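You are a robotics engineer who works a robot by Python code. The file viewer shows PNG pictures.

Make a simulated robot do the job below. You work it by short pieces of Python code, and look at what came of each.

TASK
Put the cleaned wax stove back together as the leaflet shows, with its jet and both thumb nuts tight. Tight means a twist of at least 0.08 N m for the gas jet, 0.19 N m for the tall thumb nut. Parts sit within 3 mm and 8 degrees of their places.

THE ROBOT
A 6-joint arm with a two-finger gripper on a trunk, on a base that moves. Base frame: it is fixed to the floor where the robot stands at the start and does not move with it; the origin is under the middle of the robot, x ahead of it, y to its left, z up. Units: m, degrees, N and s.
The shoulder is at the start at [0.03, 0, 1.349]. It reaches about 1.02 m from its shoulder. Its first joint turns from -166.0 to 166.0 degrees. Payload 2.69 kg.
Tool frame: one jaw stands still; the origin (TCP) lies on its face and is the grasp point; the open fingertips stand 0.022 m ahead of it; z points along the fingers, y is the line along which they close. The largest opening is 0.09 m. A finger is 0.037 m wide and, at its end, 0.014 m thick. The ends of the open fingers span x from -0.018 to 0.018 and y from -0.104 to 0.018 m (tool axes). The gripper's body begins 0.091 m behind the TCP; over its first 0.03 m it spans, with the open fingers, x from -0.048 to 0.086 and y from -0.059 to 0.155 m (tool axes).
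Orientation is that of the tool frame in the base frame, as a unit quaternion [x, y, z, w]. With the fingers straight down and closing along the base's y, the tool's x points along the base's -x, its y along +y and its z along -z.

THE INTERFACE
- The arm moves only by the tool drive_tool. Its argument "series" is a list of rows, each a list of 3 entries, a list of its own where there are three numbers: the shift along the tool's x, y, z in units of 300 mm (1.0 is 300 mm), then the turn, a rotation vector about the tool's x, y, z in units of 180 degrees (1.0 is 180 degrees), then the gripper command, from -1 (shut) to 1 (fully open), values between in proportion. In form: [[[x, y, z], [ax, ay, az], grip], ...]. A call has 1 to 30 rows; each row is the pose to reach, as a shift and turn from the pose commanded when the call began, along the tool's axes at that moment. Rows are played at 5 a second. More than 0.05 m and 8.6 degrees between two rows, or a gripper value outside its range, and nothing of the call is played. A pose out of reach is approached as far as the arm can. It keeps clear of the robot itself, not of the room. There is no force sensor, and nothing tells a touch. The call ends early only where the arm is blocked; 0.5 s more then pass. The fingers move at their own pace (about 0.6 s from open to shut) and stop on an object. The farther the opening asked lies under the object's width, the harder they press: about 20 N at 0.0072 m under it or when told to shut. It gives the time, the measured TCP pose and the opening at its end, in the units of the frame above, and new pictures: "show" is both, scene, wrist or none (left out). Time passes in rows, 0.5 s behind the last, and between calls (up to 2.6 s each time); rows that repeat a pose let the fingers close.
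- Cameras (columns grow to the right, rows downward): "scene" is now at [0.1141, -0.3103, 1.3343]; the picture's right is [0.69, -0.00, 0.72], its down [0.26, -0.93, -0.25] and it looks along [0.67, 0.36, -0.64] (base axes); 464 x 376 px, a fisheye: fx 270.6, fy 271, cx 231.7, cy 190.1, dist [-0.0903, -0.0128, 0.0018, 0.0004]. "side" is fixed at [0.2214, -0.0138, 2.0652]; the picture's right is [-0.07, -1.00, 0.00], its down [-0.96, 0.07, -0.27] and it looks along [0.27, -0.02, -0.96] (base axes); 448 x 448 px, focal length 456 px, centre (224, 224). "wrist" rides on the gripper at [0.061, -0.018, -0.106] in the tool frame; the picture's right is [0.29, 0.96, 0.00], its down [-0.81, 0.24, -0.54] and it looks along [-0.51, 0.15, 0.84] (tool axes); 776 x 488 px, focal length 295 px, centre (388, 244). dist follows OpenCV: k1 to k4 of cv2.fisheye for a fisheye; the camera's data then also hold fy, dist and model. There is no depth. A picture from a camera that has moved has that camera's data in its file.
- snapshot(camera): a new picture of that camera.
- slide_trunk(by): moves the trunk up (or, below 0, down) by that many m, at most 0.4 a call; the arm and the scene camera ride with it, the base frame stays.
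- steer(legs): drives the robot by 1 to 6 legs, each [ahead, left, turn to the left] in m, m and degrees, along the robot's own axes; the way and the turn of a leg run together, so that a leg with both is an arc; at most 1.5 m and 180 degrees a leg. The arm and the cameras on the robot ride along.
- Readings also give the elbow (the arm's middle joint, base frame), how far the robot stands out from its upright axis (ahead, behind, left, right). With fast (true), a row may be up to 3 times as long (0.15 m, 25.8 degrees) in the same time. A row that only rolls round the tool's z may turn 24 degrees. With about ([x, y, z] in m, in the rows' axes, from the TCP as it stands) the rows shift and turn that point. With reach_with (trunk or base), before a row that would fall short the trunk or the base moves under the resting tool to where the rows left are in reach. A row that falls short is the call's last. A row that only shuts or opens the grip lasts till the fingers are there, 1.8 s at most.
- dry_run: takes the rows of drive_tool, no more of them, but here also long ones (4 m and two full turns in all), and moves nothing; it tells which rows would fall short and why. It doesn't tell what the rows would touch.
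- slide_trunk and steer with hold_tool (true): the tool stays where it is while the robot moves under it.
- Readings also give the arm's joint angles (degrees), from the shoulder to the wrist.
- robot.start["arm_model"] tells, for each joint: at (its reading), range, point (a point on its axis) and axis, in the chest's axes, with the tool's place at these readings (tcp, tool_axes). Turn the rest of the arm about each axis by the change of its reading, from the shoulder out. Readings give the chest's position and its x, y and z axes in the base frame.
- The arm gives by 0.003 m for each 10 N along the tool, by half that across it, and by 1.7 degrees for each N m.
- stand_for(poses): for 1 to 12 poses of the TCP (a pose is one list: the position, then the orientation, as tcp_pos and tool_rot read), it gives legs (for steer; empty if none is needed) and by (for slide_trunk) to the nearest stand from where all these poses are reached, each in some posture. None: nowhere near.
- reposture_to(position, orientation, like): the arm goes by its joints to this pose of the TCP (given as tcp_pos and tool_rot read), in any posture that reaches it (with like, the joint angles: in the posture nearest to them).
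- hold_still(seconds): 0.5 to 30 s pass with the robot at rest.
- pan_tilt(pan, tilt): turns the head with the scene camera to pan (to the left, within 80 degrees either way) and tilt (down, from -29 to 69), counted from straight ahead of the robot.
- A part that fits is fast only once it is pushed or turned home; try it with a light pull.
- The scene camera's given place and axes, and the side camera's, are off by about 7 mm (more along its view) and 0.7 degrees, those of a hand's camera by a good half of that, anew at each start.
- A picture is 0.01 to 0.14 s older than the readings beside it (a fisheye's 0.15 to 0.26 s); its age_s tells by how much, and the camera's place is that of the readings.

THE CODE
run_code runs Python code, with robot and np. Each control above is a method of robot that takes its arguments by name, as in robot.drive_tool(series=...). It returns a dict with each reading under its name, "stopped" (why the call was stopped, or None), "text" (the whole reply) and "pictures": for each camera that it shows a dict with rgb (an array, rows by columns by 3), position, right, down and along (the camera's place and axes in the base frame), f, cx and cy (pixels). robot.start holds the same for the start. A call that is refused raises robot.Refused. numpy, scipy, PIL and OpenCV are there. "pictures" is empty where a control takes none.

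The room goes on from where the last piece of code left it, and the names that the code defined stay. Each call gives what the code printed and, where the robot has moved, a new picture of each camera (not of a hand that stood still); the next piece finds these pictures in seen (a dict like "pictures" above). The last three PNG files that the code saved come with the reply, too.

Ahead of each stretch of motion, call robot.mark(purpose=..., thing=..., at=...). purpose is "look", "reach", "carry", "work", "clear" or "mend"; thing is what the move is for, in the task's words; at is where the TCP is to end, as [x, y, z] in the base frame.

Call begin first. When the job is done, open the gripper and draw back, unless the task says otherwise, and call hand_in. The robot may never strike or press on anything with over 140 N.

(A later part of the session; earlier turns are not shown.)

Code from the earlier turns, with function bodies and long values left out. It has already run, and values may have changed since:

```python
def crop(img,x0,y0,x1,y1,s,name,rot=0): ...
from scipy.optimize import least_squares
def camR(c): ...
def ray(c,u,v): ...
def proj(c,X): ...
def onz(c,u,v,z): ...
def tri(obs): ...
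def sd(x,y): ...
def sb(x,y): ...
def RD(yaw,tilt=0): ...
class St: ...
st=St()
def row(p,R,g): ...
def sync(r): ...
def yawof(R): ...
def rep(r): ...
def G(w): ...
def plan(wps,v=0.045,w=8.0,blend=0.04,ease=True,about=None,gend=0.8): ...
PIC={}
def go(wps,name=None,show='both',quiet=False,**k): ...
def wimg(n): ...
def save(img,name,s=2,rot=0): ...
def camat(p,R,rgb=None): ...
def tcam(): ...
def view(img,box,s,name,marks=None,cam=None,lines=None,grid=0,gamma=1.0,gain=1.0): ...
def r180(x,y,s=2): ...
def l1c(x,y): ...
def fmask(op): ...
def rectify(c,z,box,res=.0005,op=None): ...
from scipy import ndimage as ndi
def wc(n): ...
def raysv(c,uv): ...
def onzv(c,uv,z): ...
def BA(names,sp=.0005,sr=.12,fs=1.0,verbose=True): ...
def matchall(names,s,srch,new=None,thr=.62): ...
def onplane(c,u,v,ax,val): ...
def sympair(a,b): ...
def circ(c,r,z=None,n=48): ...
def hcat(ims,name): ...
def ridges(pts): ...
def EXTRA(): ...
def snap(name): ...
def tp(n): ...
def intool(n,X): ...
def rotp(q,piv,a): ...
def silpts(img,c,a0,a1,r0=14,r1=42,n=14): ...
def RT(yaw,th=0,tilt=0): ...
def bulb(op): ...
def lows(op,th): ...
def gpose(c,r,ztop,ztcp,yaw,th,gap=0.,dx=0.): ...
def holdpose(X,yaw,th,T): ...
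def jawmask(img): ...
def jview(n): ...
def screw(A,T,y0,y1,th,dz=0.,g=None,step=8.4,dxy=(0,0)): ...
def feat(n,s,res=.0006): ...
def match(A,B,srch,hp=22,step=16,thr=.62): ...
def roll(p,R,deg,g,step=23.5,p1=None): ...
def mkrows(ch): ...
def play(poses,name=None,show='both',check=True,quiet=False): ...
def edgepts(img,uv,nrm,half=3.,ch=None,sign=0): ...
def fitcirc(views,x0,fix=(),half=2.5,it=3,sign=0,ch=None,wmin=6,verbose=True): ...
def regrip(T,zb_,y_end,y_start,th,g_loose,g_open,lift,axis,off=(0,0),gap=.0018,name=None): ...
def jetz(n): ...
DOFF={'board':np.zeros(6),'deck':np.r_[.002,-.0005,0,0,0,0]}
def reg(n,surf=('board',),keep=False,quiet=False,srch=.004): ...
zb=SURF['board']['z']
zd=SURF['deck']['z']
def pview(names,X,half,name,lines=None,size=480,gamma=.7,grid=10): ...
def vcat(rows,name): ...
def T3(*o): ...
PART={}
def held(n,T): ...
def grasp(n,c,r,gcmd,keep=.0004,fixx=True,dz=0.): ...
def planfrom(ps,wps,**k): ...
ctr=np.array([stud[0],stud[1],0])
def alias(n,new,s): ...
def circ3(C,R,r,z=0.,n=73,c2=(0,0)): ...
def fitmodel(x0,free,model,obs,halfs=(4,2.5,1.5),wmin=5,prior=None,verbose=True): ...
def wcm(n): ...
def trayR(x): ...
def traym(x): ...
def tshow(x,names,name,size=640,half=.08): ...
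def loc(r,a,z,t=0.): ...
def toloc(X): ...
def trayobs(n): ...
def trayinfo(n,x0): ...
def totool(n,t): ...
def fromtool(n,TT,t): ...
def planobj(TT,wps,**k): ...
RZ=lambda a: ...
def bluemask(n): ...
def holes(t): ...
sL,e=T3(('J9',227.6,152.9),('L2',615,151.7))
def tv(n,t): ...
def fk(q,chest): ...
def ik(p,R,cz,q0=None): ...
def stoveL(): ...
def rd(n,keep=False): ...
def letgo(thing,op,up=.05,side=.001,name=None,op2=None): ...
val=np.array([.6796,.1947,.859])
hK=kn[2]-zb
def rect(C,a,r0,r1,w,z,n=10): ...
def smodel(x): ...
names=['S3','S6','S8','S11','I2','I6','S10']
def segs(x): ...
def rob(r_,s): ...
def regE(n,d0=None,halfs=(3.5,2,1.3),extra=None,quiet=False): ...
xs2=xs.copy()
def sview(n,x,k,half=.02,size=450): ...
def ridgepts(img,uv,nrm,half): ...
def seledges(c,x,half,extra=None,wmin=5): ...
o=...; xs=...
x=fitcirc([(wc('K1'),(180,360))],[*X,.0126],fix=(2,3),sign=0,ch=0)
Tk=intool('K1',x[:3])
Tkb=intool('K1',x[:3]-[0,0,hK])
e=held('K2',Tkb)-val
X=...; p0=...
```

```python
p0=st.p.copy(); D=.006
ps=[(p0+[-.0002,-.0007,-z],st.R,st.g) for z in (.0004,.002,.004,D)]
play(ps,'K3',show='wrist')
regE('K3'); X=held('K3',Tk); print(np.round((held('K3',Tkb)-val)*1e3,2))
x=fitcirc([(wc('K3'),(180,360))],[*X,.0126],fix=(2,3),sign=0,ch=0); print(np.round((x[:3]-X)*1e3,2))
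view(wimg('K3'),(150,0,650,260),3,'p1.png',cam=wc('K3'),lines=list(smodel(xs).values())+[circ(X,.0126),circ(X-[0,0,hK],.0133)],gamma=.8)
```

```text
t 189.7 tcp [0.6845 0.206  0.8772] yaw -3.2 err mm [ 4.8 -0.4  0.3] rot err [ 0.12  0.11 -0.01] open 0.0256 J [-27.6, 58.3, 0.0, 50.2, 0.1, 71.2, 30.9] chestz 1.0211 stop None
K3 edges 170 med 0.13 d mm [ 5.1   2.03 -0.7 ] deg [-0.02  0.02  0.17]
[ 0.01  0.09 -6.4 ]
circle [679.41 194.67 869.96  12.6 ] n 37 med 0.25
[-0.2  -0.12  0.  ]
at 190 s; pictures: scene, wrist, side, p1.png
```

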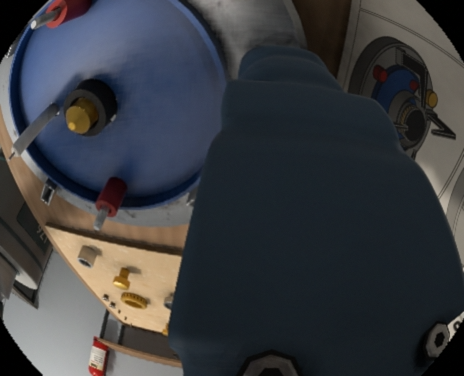

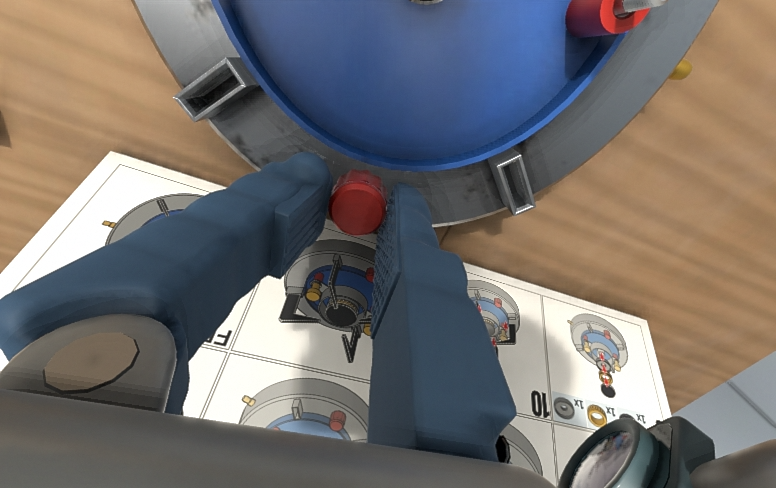

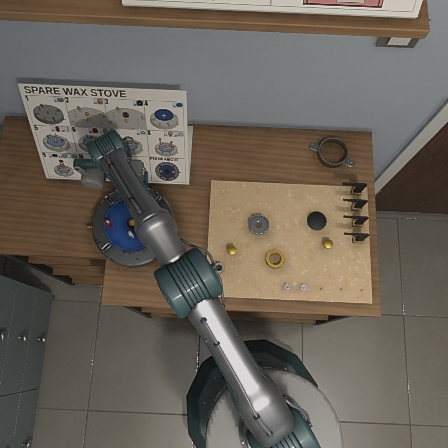

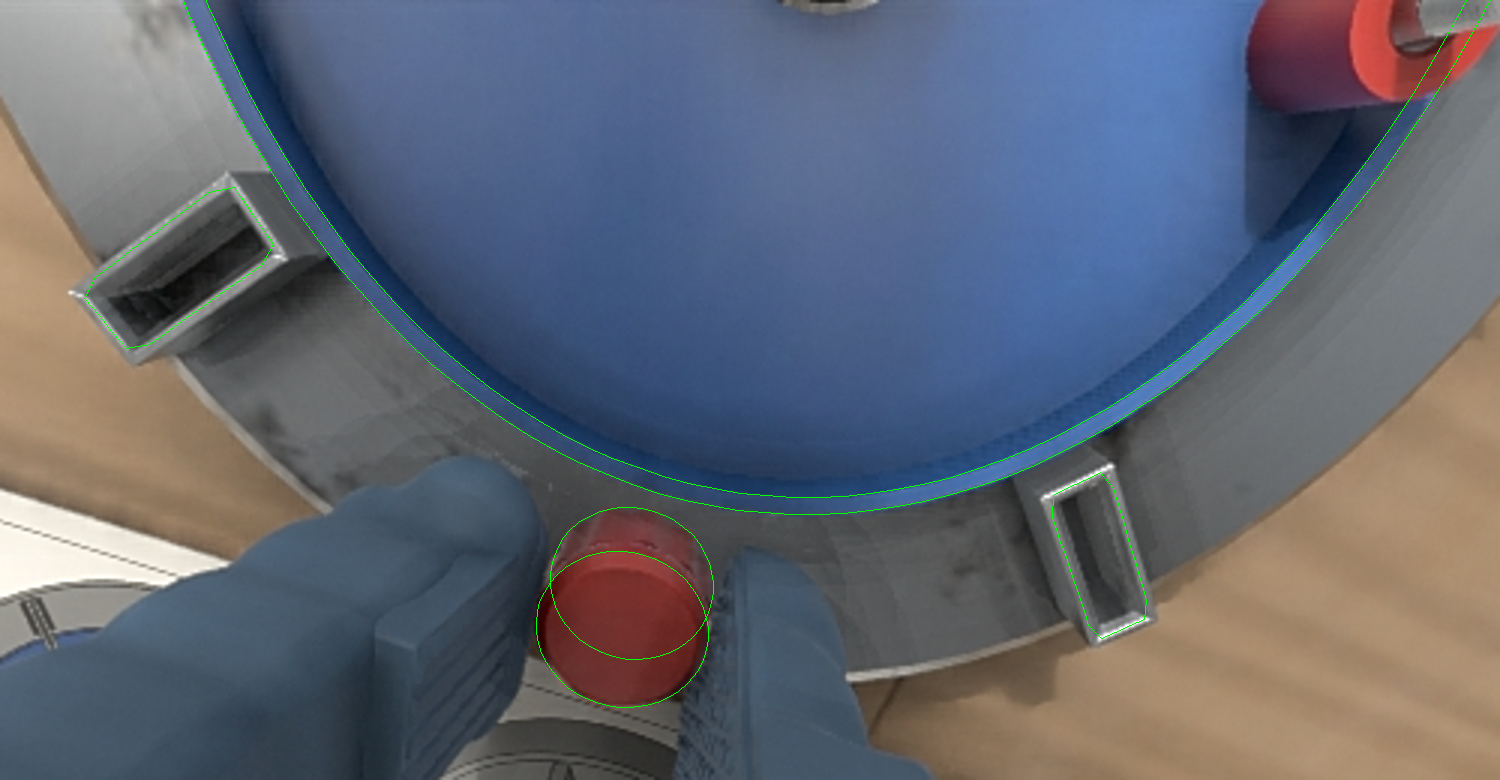

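```python
p0=st.p.copy()
ps=[(p0+[0,0,-z],st.R,st.g) for z in (.002,.004,.006,.0075)]
play(ps,'K4',show='wrist')
regE('K4',np.r_[PIC['K3']['d'][:2],.0005,0,0,0]); X=held('K4',Tk); print(np.round((held('K4',Tkb)-[*val[:2],.847])*1e3,2))
x=fitcirc([(wc('K4'),(180,360))],[*X,.0126],fix=(2,3),sign=0,ch=0); print(np.round((x[:3]-X)*1e3,2))
tb=PART['tube']
a=pview(['K4'],X,.025,None,lines=[circ(X,.0126),circ(X-[0,0,hK],.0133)],size=500)
a+=pview(['S1','C0','S2'],tb[:3]-[0,0,.008],.022,None,lines=[circ(tb[:3],tb[3]),circ([*tb[:2],zb],tb[3])],size=500)
hcat(a,'p1.png')
```

```text
t 190.8 tcp [0.6835 0.2055 0.8719] yaw -3.3 err mm [ 3.8 -0.9  2.5] rot err [ 0.34 -0.12 -0.12] open 0.0256 J [-27.6, 58.4, 0.0, 50.8, 0.2, 70.4, 30.8] chestz 1.0212 stop None
K4 edges 169 med 0.17 d mm [4.82 2.35 2.3 ] deg [0.03 0.04 0.13]
[-0.29  0.43  1.1 ]
circle [679.12 195.02 865.45  12.6 ] n 37 med 0.29
[-0.2 -0.1  0. ]
at 191 s; pictures: scene, wrist, side, p1.png
```

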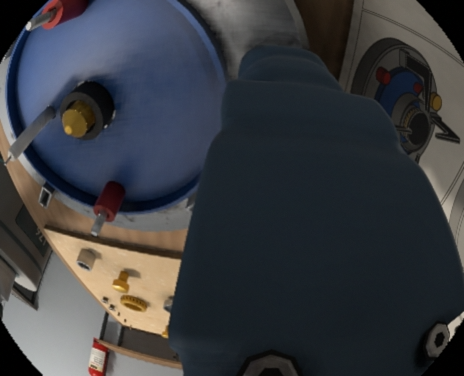

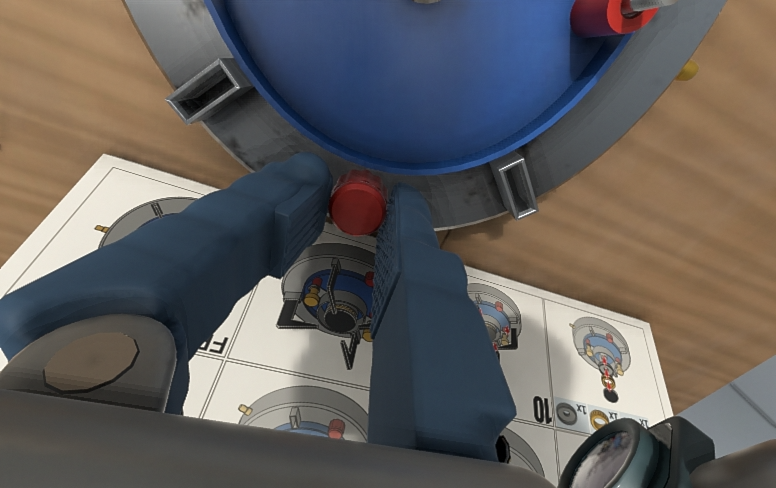

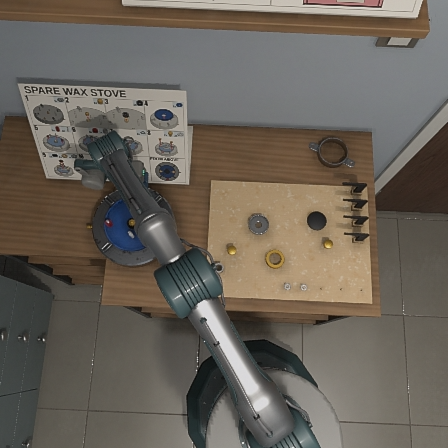

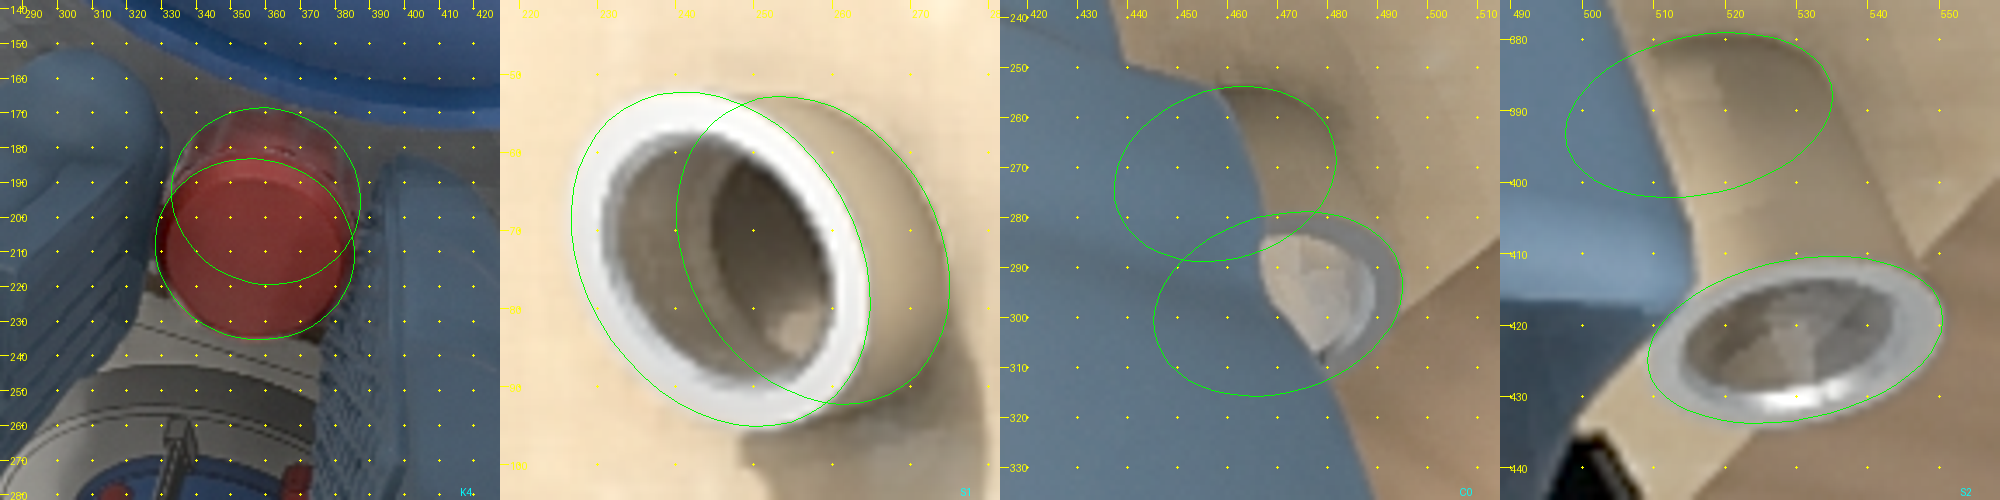

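```python
st.p=st.p.copy()
p0=st.p.copy(); s=RD(-3.2).apply([0,.0012,0])
robot.mark(purpose='clear',thing='red knob',at=[float(a) for a in p0+[0,0,.06]])
ps=[(p0+[0,0,.0015],st.R,G(.032)),(p0+s+[0,0,.003],st.R,G(.032)),(p0+s+[0,0,.011],st.R,G(.032)),(p0+s+[0,0,.033],st.R,G(.033)),(p0+s+[0,0,.06],st.R,G(.034))]
play(ps,'K5',show='wrist',quiet=True)
yaw=-3.2
DOFF['board']=np.array([.003,0,.0005,0,0,0])
pg=np.array([tb[0],tb[1],zb+.022+.004])+RD(yaw).apply([0,.0129+.0035,0])-DOFF['board'][:3]
Rg=RT(yaw)
robot.mark(purpose='reach',thing='steel tube',at=[float(a) for a in pg])
go([(pg+[0,0,.095],Rg,G(.035)),(pg+[0,0,.022],Rg,None,.03),(pg,Rg,None,.012)],'U0',blend=[.04,.005])
reg('U0',('board',)); regE('K5',[.0048,.0015,.0005,0,0,0])
a=pview(['U0'],tb[:3],.03,None,lines=[circ(tb[:3],tb[3]),circ([*tb[:2],zb],tb[3])],size=700)
X=np.array([*val[:2],.8472+hK]); a+=pview(['K5'],X-[0,0,.01],.025,None,lines=[circ(X,.0126),circ(X-[0,0,hK],.0133)],size=700)
hcat(a,'p1.png'); print(np.round(intool('U0',tb[:3])*1e3,2))
```

```text
t 195.4 tcp [ 0.4465 -0.0132  0.8365] yaw -3.2 err mm [ 2.  -1.1  1. ] rot err [-0.23  0.01 -0.01] open 0.0357 J [-16.6, 24.2, 0.0, 124.2, -0.3, 31.5, 20.2] chestz 1.0209 stop None
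U0 board matches 505 med 0.19 d mm [0.91 0.28 0.53] deg [-0.09  0.01  0.23]
K5 edges 190 med 0.13 d mm [5.91 0.61 1.52] deg [-0.06 -0.01  0.49]
[ -2.04 -16.56   4.32]
at 195 s; pictures: scene, wrist, side, p1.png
```

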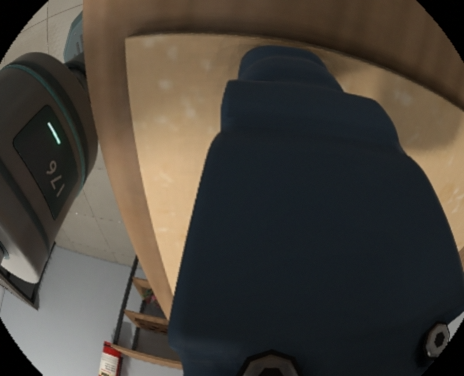

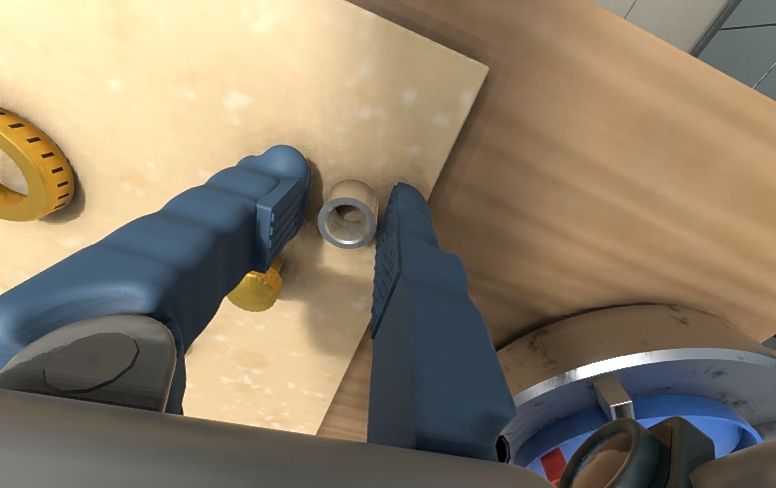

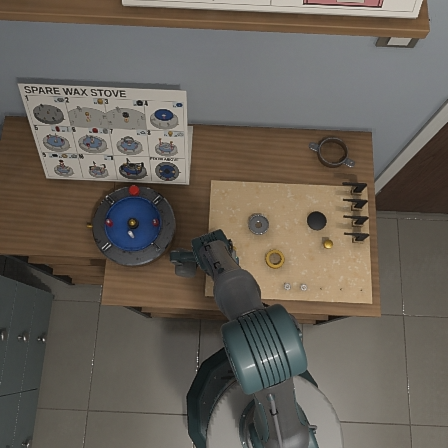

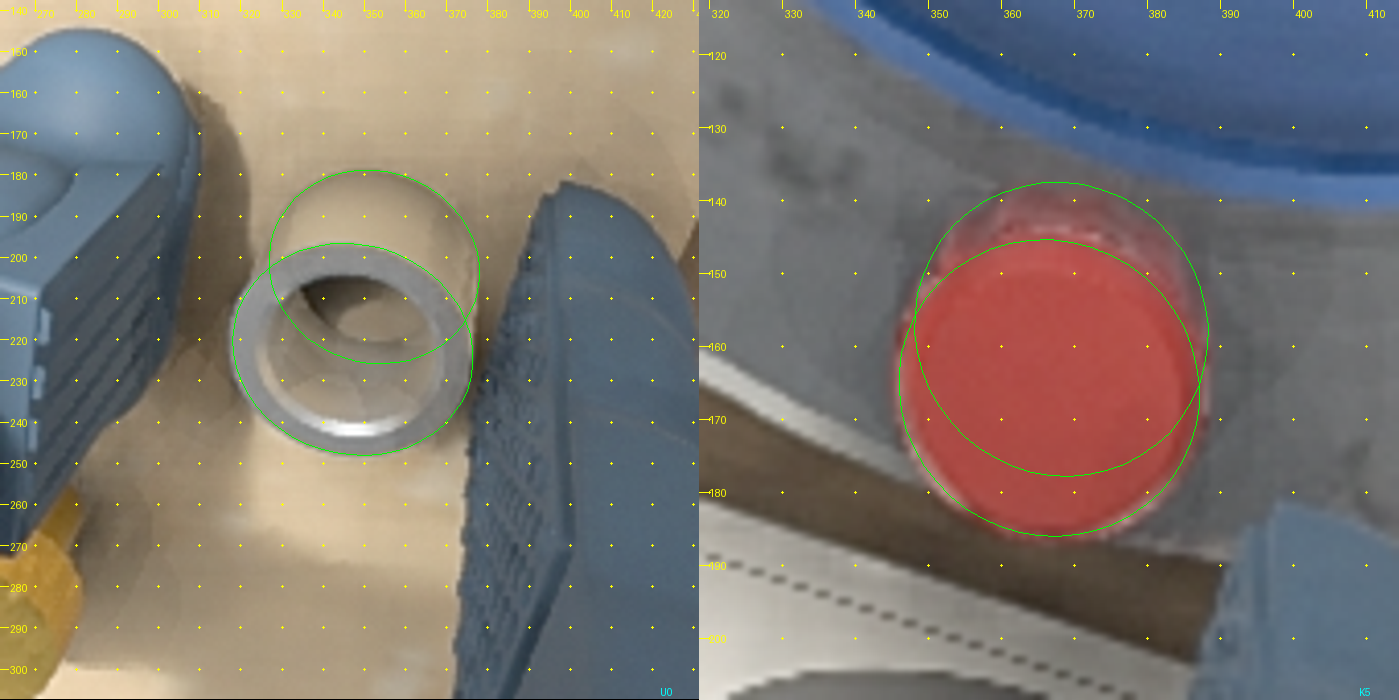

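```python
x=fitcirc([(wc('U0'),(150,380))],tb,fix=(2,),sign=0); hU=tb[2]-zb
rows,Tu=grasp('U0',x,.0133,.019,keep=.0003,fixx=True)
rows[0]=(rows[0][0],rows[0][1],G(.032))
DOFF['deck']=np.array([.005,0,.0008,0,0,0])
C0_=np.array([.5851,.2001])
tgt=np.array([*C0_,.8695+.0035+hU])-DOFF['deck'][:3]
Rp=RT(25); pp=tgt-Rp.apply(Tu)
robot.mark(purpose='reach',thing='steel tube',at=[float(a) for a in rows[-1][0]])
r=play(rows,None,show=None)
assert .022<r['opening']<.028
robot.mark(purpose='carry',thing='steel tube',at=[float(a) for a in pp-[0,0,.015]])
p0=st.p.copy()
go([(p0+[.01,.015,.105],None,None,.035),(pp+[0,0,.047],Rp,None),(pp,Rp,None,.02)],'U1',blend=[.05,.016])
rd('U1'); PIC['tmp']=dict(PIC['U1']); regE('tmp',PIC['U1']['d'])
n='U1'; X=held(n,Tu)
x=fitcirc([(wc(n),(60,120,200,340))],[*X,.013],fix=(2,),sign=0); print(np.round((x[:3]-X)*1e3,2), np.round((x[:3]-[0,0,hU]-[*C0_,.8695])*1e3,2))
L=stoveL()[:-2]+[circ(x[:3],x[3]),circ(x[:3]-[0,0,hU],x[3])]
a=pview([n],x[:3]-[0,0,.02],.03,None,lines=L,size=700)+pview([n],[*ctr[:2],.85],.09,None,lines=L,size=700,grid=0)
hcat(a,'p1.png')
```

```text
circle [446.72 -28.65 831.79  13.09] n 46 med 0.11
gap 3.5 T [  0.  -13.3   4.3]
t 196.5 tcp [ 0.4505 -0.0172  0.8364] yaw -3.2 err mm [ 4.  -1.9  0.9] rot err [-0.23  0.12 -0.01] open 0.0241 J [-16.1, 24.5, 0.0, 123.7, -0.3, 31.9, 19.6] chestz 1.0209 stop None
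t 199.4 tcp [0.5779 0.2097 0.8979] yaw 25.1 err mm [ 3.4 -2.5 -0.4] rot err [-0.22 -0.05  0.07] open 0.0241 J [-32.5, 42.4, 0.0, 78.2, -0.4, 59.4, 7.7] chestz 1.0198 stop None
U1 deck matches 166 med 0.28 d mm [ 3.29  0.7  -2.06] deg [-0.2   0.17  0.76]
tmp edges 239 med 0.19 d mm [ 3.15  0.81 -1.87] deg [-0.17  0.02  0.77]
circle [584.73 201.52 891.91  13.08] n 41 med 0.12
[1.19 0.66 0.  ] [-0.37  1.42  0.67]
at 199 s; pictures: scene, wrist, side, p1.png
```

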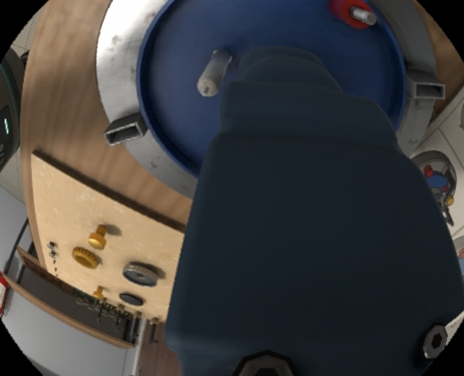

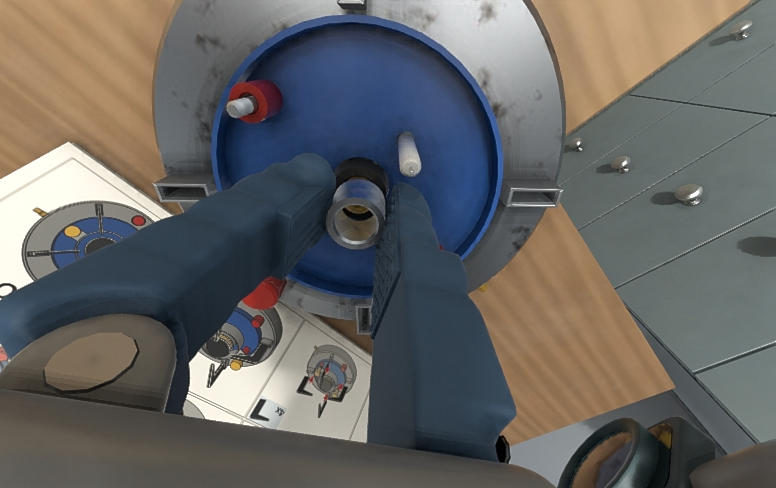

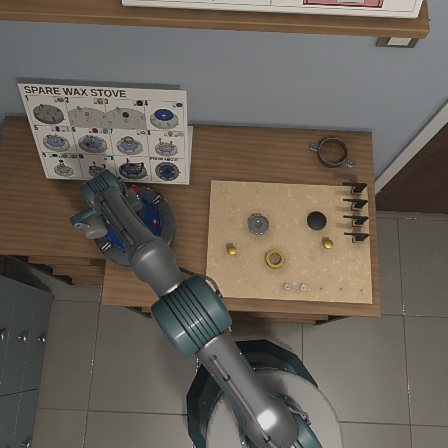

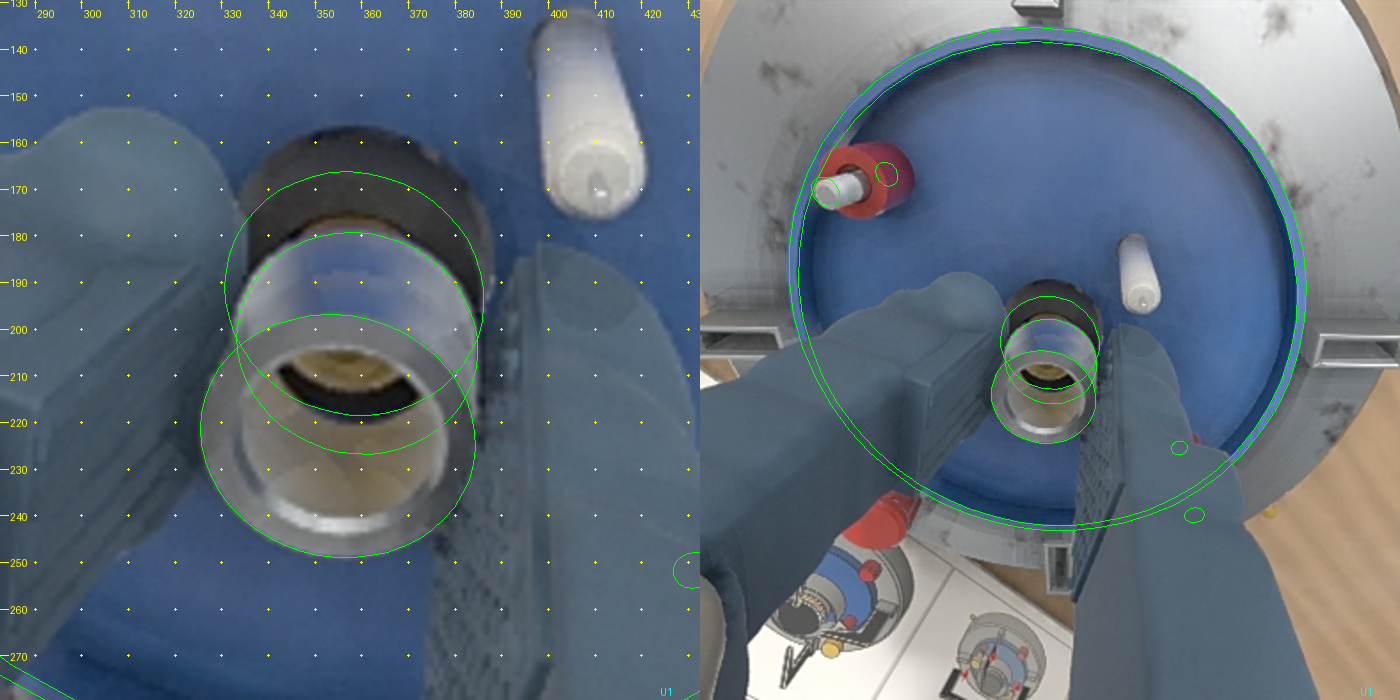

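```python
Tu=intool('U1',x[:3]); Tub=intool('U1',x[:3]-[0,0,hU]); DOFF['deck']=PIC['U1']['d'].copy()
p0=st.p.copy()
play([(p0+[.0002,-.0007,-.0003],st.R,st.g),(p0+[.0003,-.001,-.0015],st.R,st.g),(p0+[.0003,-.001,-.003],st.R,st.g)],'U2',show='wrist')
regE('U2'); e=held('U2',Tub)-[*C0_,.858]; print(np.round(e*1e3,2))
if np.hypot(*e[:2])<.0007:
    p0=st.p.copy(); D=e[2]+.0007
    ps=[(p0+[-.6*e[0],-.6*e[1],-z],st.R,st.g) for z in (.002,.005,D-.0015,D)]
    play(ps,'U3',show='wrist')
    regE('U3'); X=held('U3',Tu); print(np.round((held('U3',Tub)-[*C0_,.858])*1e3,2))
    L=stoveL()[:-2]+[circ(X,x[3]),circ(X-[0,0,hU],x[3])]
    pview(['U3'],X-[0,0,.02],.03,'p1.png',lines=L,size=700)
```

```text
t 200.4 tcp [0.5771 0.2084 0.8943] yaw 25.1 err mm [ 2.3 -2.8 -1. ] rot err [-0.22 -0.05  0.07] open 0.0241 J [-32.4, 42.5, 0.0, 78.2, -0.4, 59.1, 7.7] chestz 1.0198 stop None
U2 edges 241 med 0.19 d mm [ 3.4   0.83 -1.29] deg [-0.15 -0.01  0.76]
[0.12 0.57 9.95]
t 201.3 tcp [0.5777 0.2098 0.8854] yaw 25.1 err mm [ 3.  -1.   0.8] rot err [-0.22 -0.05  0.07] open 0.0241 J [-32.4, 43.0, 0.0, 78.8, -0.4, 58.0, 7.7] chestz 1.0198 stop None
U3 edges 241 med 0.19 d mm [3.08 0.83 0.63] deg [-0.17 -0.    0.75]
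[-0.28  0.22  1.23]
at 201 s; pictures: scene, wrist, side, p1.png
```

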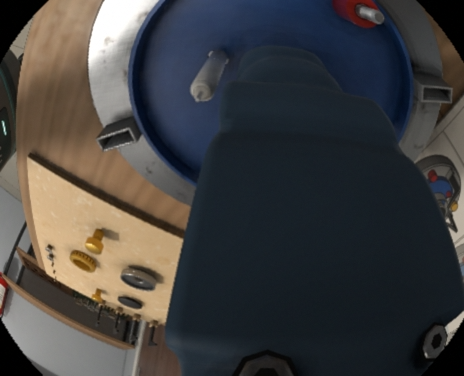

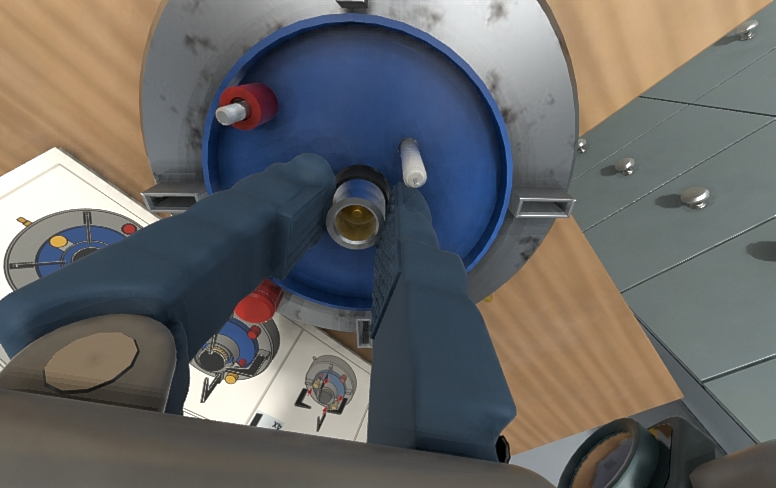

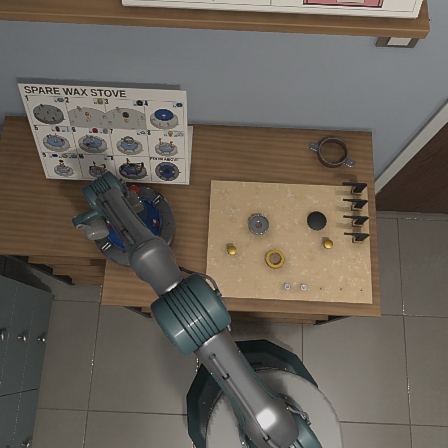

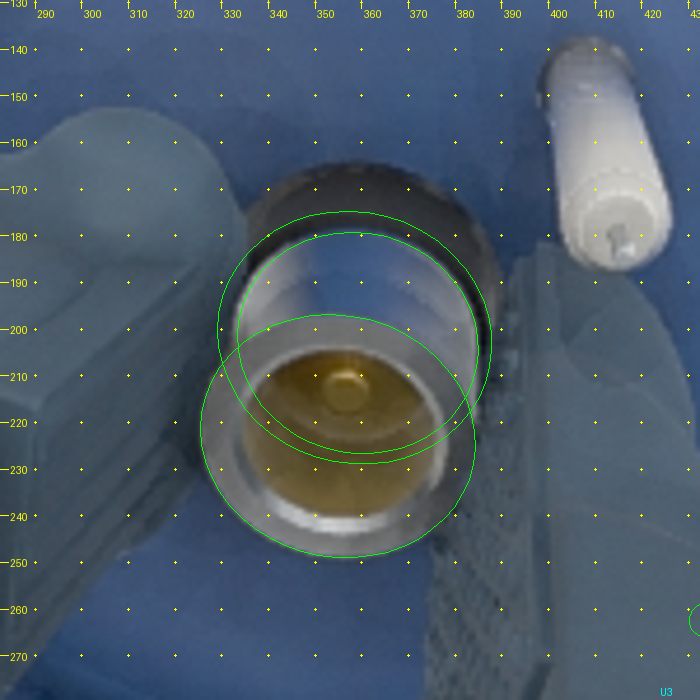

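```python
W0=np.array([.772,-.385,.812])
ok=[]
for n in PIC:
    if 'wrist' not in PIC[n]['r']['pictures'] or n=='tmp': continue
    c=wc(n); v=W0-c['position']
    if v@c['along']<=0: continue
    u=proj(c,W0)[0]
    if 0<u[0]<776 and 0<u[1]<488:
        m=fmask(PIC[n]['r']['opening'])[int(u[1]),int(u[0])]
        if m==0: ok.append((n,np.round(u),round(float(np.linalg.norm(v)),2)))
print(ok)
```

```text
[('L1', array([307., 356.]), 0.51), ('J15', array([767., 321.]), 0.68), ('J16', array([771., 320.]), 0.68), ('J19', array([770., 322.]), 0.68), ('J20', array([772., 322.]), 0.68), ('J24', array([774., 321.]), 0.68), ('J25', array([773., 321.]), 0.68), ('J24b', array([773., 321.]), 0.68), ('T0', array([774., 163.]), 0.25)]
at 201 s; pictures: none, as the robot has not moved
```

```python
a=pview(['L1','T0'],W0,.07,None,size=600,grid=10)
sd=PIC['U3']['r']['pictures'].get('side') or seen['side']
u,v=proj(sd,W0)[0].astype(int); a.append(view(sd['rgb'],(u-30,v-30,u+30,v+30),10,None,grid=10,gamma=.7))
hcat(a,'p1.png')
im=wimg('L3')[::-1,::-1].copy()
hcat([view(im,(320,240,470,380),6,None,gamma=.8),view(im,(290,360,440,488),6,None,gamma=.8)],'p2.png')
im=wimg('K1')[::-1,::-1].copy(); im2=wimg('K5')[::-1,::-1].copy(); im3=wimg('U1')[::-1,::-1].copy()
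hcat([view(im,(380,0,560,260),3.5,None,gamma=.8),view(im2,(380,0,620,300),3,None,gamma=.8),view(im3,(400,50,776,300),2.5,None,gamma=.8)],'p3.png')
```

```text
at 201 s; pictures: p1.png, p2.png
```

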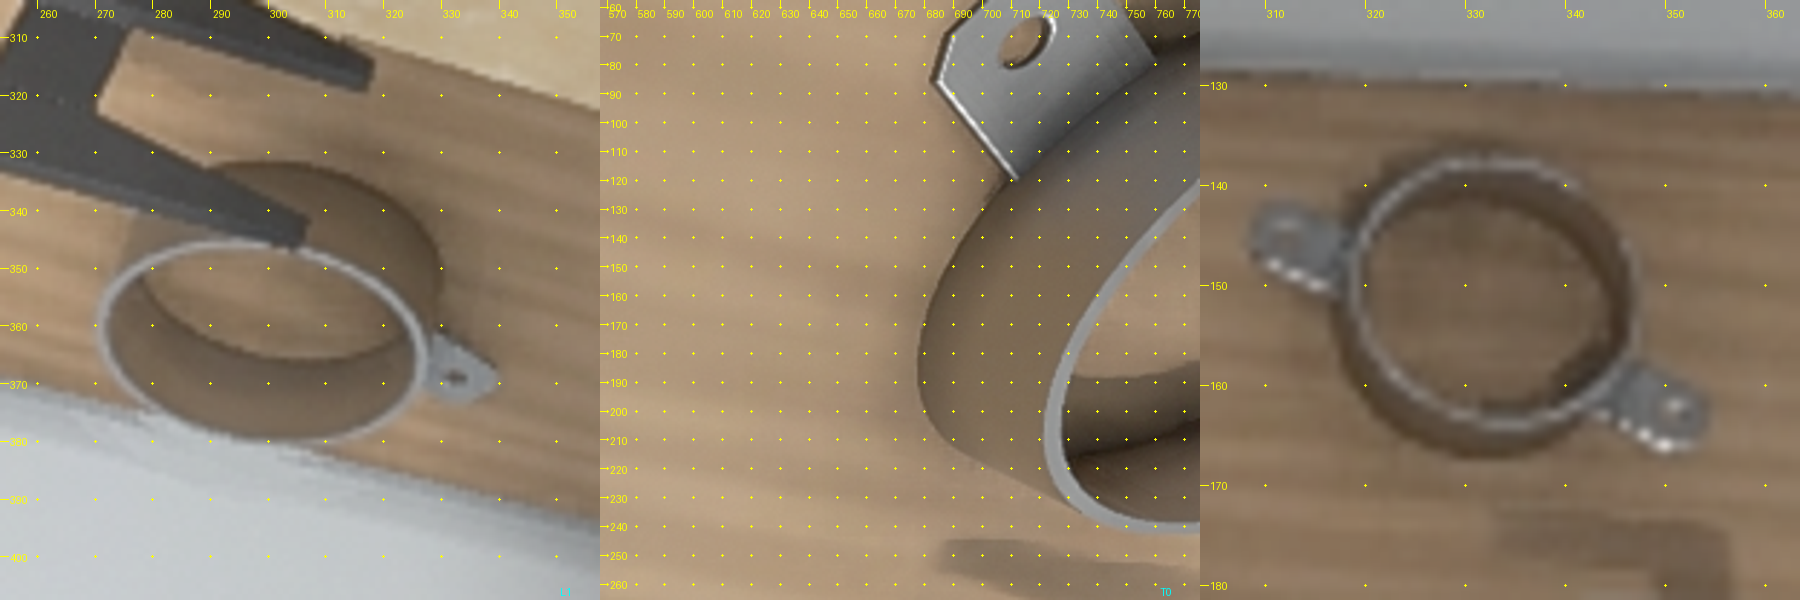

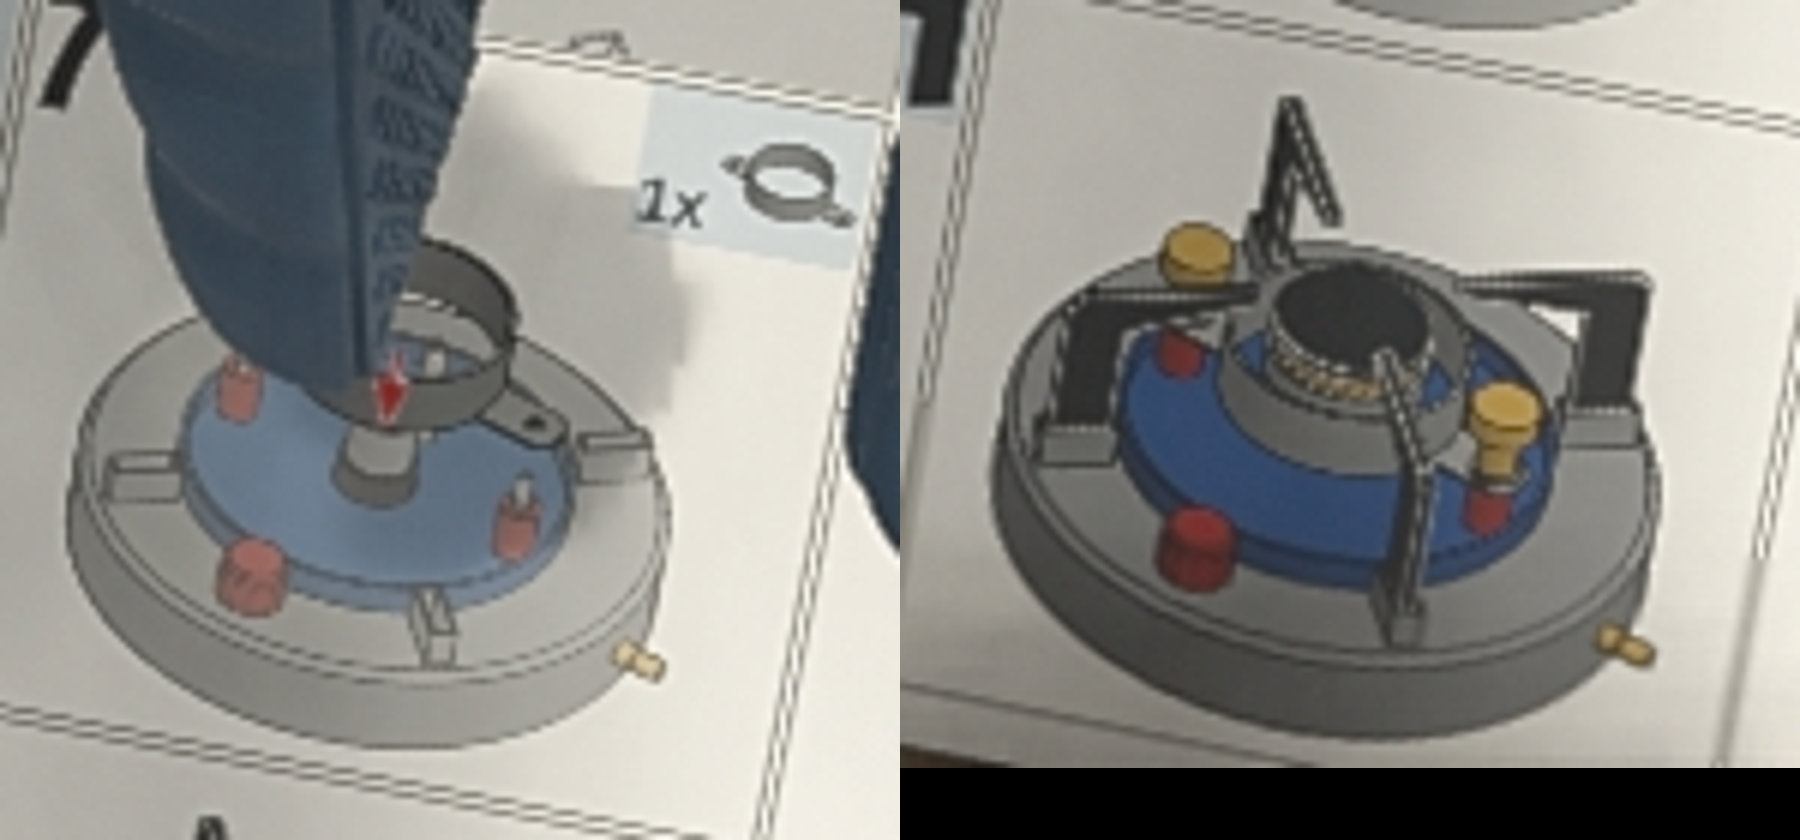

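```python
def shm(x):
    cx,cy,z0,h,Ro,t,a,dh,te,wa,re=x; a=a*10
    e=np.array([np.cos(a),np.sin(a),0]); C=np.array([cx,cy,z0])
    M={'to':circ(C+[0,0,h],Ro,n=97),'ti':circ(C+[0,0,h],Ro-t,n=97),'bo':circ(C,Ro,n=97),'bi':circ(C,Ro-t,n=97)}
    M['h0']=circ(C+e*dh+[0,0,te],.004,n=25); M['h1']=circ(C-e*dh+[0,0,te],.004,n=25)
    return M
xw=np.array([.772,-.385,.7995,.025,.043,.002,np.radians(66)/10,.0635,.002,.012,.075])
h=T3(('T0',716,72),('L1',332.5,369)); print(h)
q=onz(wc('T0'),716,72,.8015); print(q, onz(wc('L1'),332.5,369,.8015))
print(onz(sd,312,145,.8015),onz(sd,351.5,162.5,.8015), onz(sd,332.3,150.7,.8245))
sc=PIC['U3']['r']['pictures']['scene'] if 'scene' in PIC['U3']['r']['pictures'] else seen['scene']
print('scene cam in tool',st.R.inv().apply(np.array(sc['position'])-np.array(st.r['tcp_pos'])), st.R.inv().apply(sc['along']))
a=pview(['L1','T0'],W0,.08,None,size=700,grid=10,lines=list(shm(xw).values()))
hcat(a,'p1.png')
```

```text
(array([ 0.8087, -0.3389,  0.8012]), [0.0002, 0.0002])
[ 0.8088 -0.3388  0.8015] [ 0.808  -0.3388  0.8015]
[ 0.8053 -0.3221  0.8015] [ 0.7401 -0.4329  0.8015] [ 0.7721 -0.3741  0.8245]
scene cam in tool [ 0.0076  0.0379 -0.0762] [ 0.0611 -0.7109  0.7006]
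at 201 s; pictures: p1.png
```

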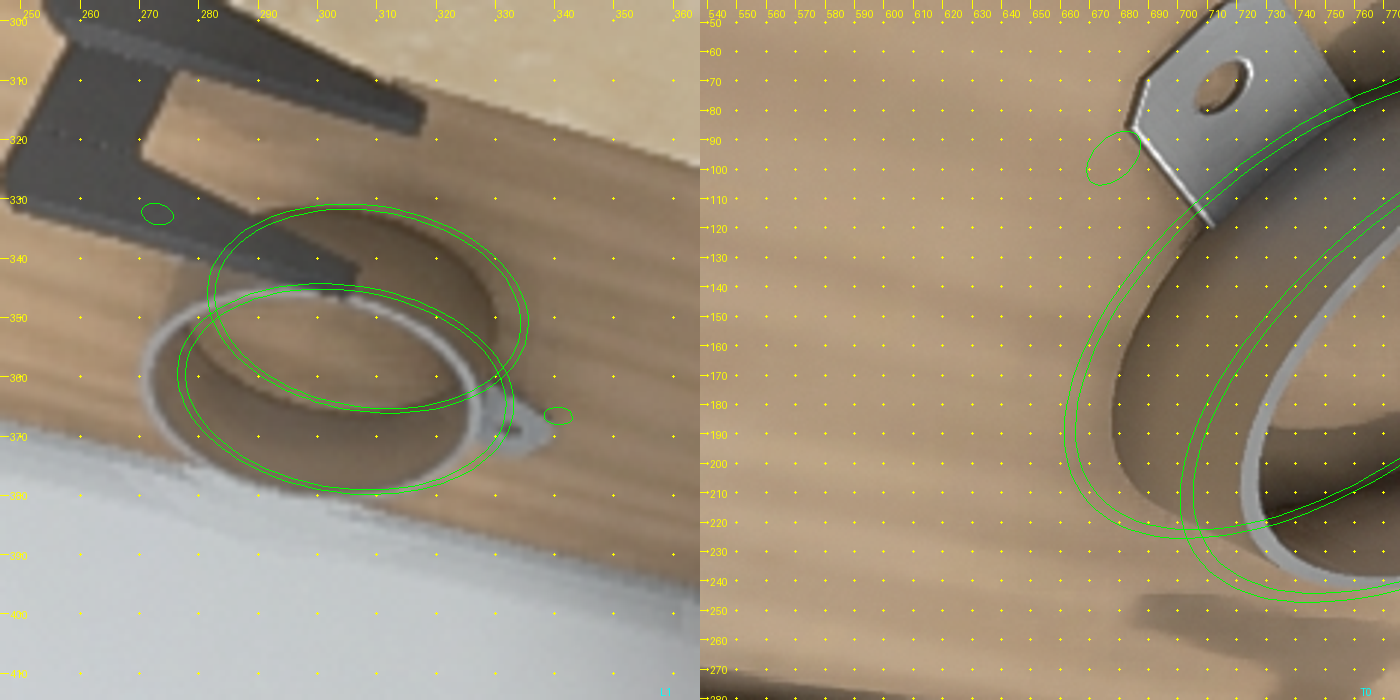

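```python
xw=np.array([.7765,-.3935,.7995,.026,.043,.002,np.radians(59.5)/10,.0635,.002,.012,.075])
obs=[(wc('L1'),'to',(180,360)),(wc('L1'),'ti',(180,360)),(wc('L1'),'ti',(0,60)),(wc('L1'),'bo',(0,100)),(wc('L1'),'bi',(200,320)),(wc('T0'),'to',(100,290)),(wc('T0'),'ti',(100,290)),(wc('T0'),'bo',(140,210)),(wc('T0'),'bi',(240,290)),(wc('T0'),'h0',(20,200))]
xw=fitmodel(xw,[0,1,3,4,6],shm,obs,halfs=(3,2,1.5,1.2))
xw=fitmodel(xw,[0,1,2,3,4,5,6],shm,obs,halfs=(1.5,1.2)); print(np.round(xw*1e3,2),np.degrees(xw[6]*10))
a=pview(['L1','T0'],W0,.08,None,size=700,grid=10,lines=list(shm(xw).values()))
hcat(a,'p1.png')
# supports
for n in ['L1','S7','I0','K0']: pass
hcat([view(wimg('L1'),(230,180,370,360),5,None,grid=10,gamma=.6),view(wimg('I0'),(0,160,180,340),5,None,grid=10,gamma=.6)],'p2.png')
view(sd['rgb'],(320,160,390,260),10,'p3.png',grid=10,gamma=.6)
```

```text
fit n 277 med 0.24
fit n 274 med 0.13
[ 776.18 -393.45  798.92   25.97   43.6     2.65  103.82   63.5     2.     12.     75.  ] 59.48460812919003
at 201 s; pictures: p1.png, p2.png, p3.png
```

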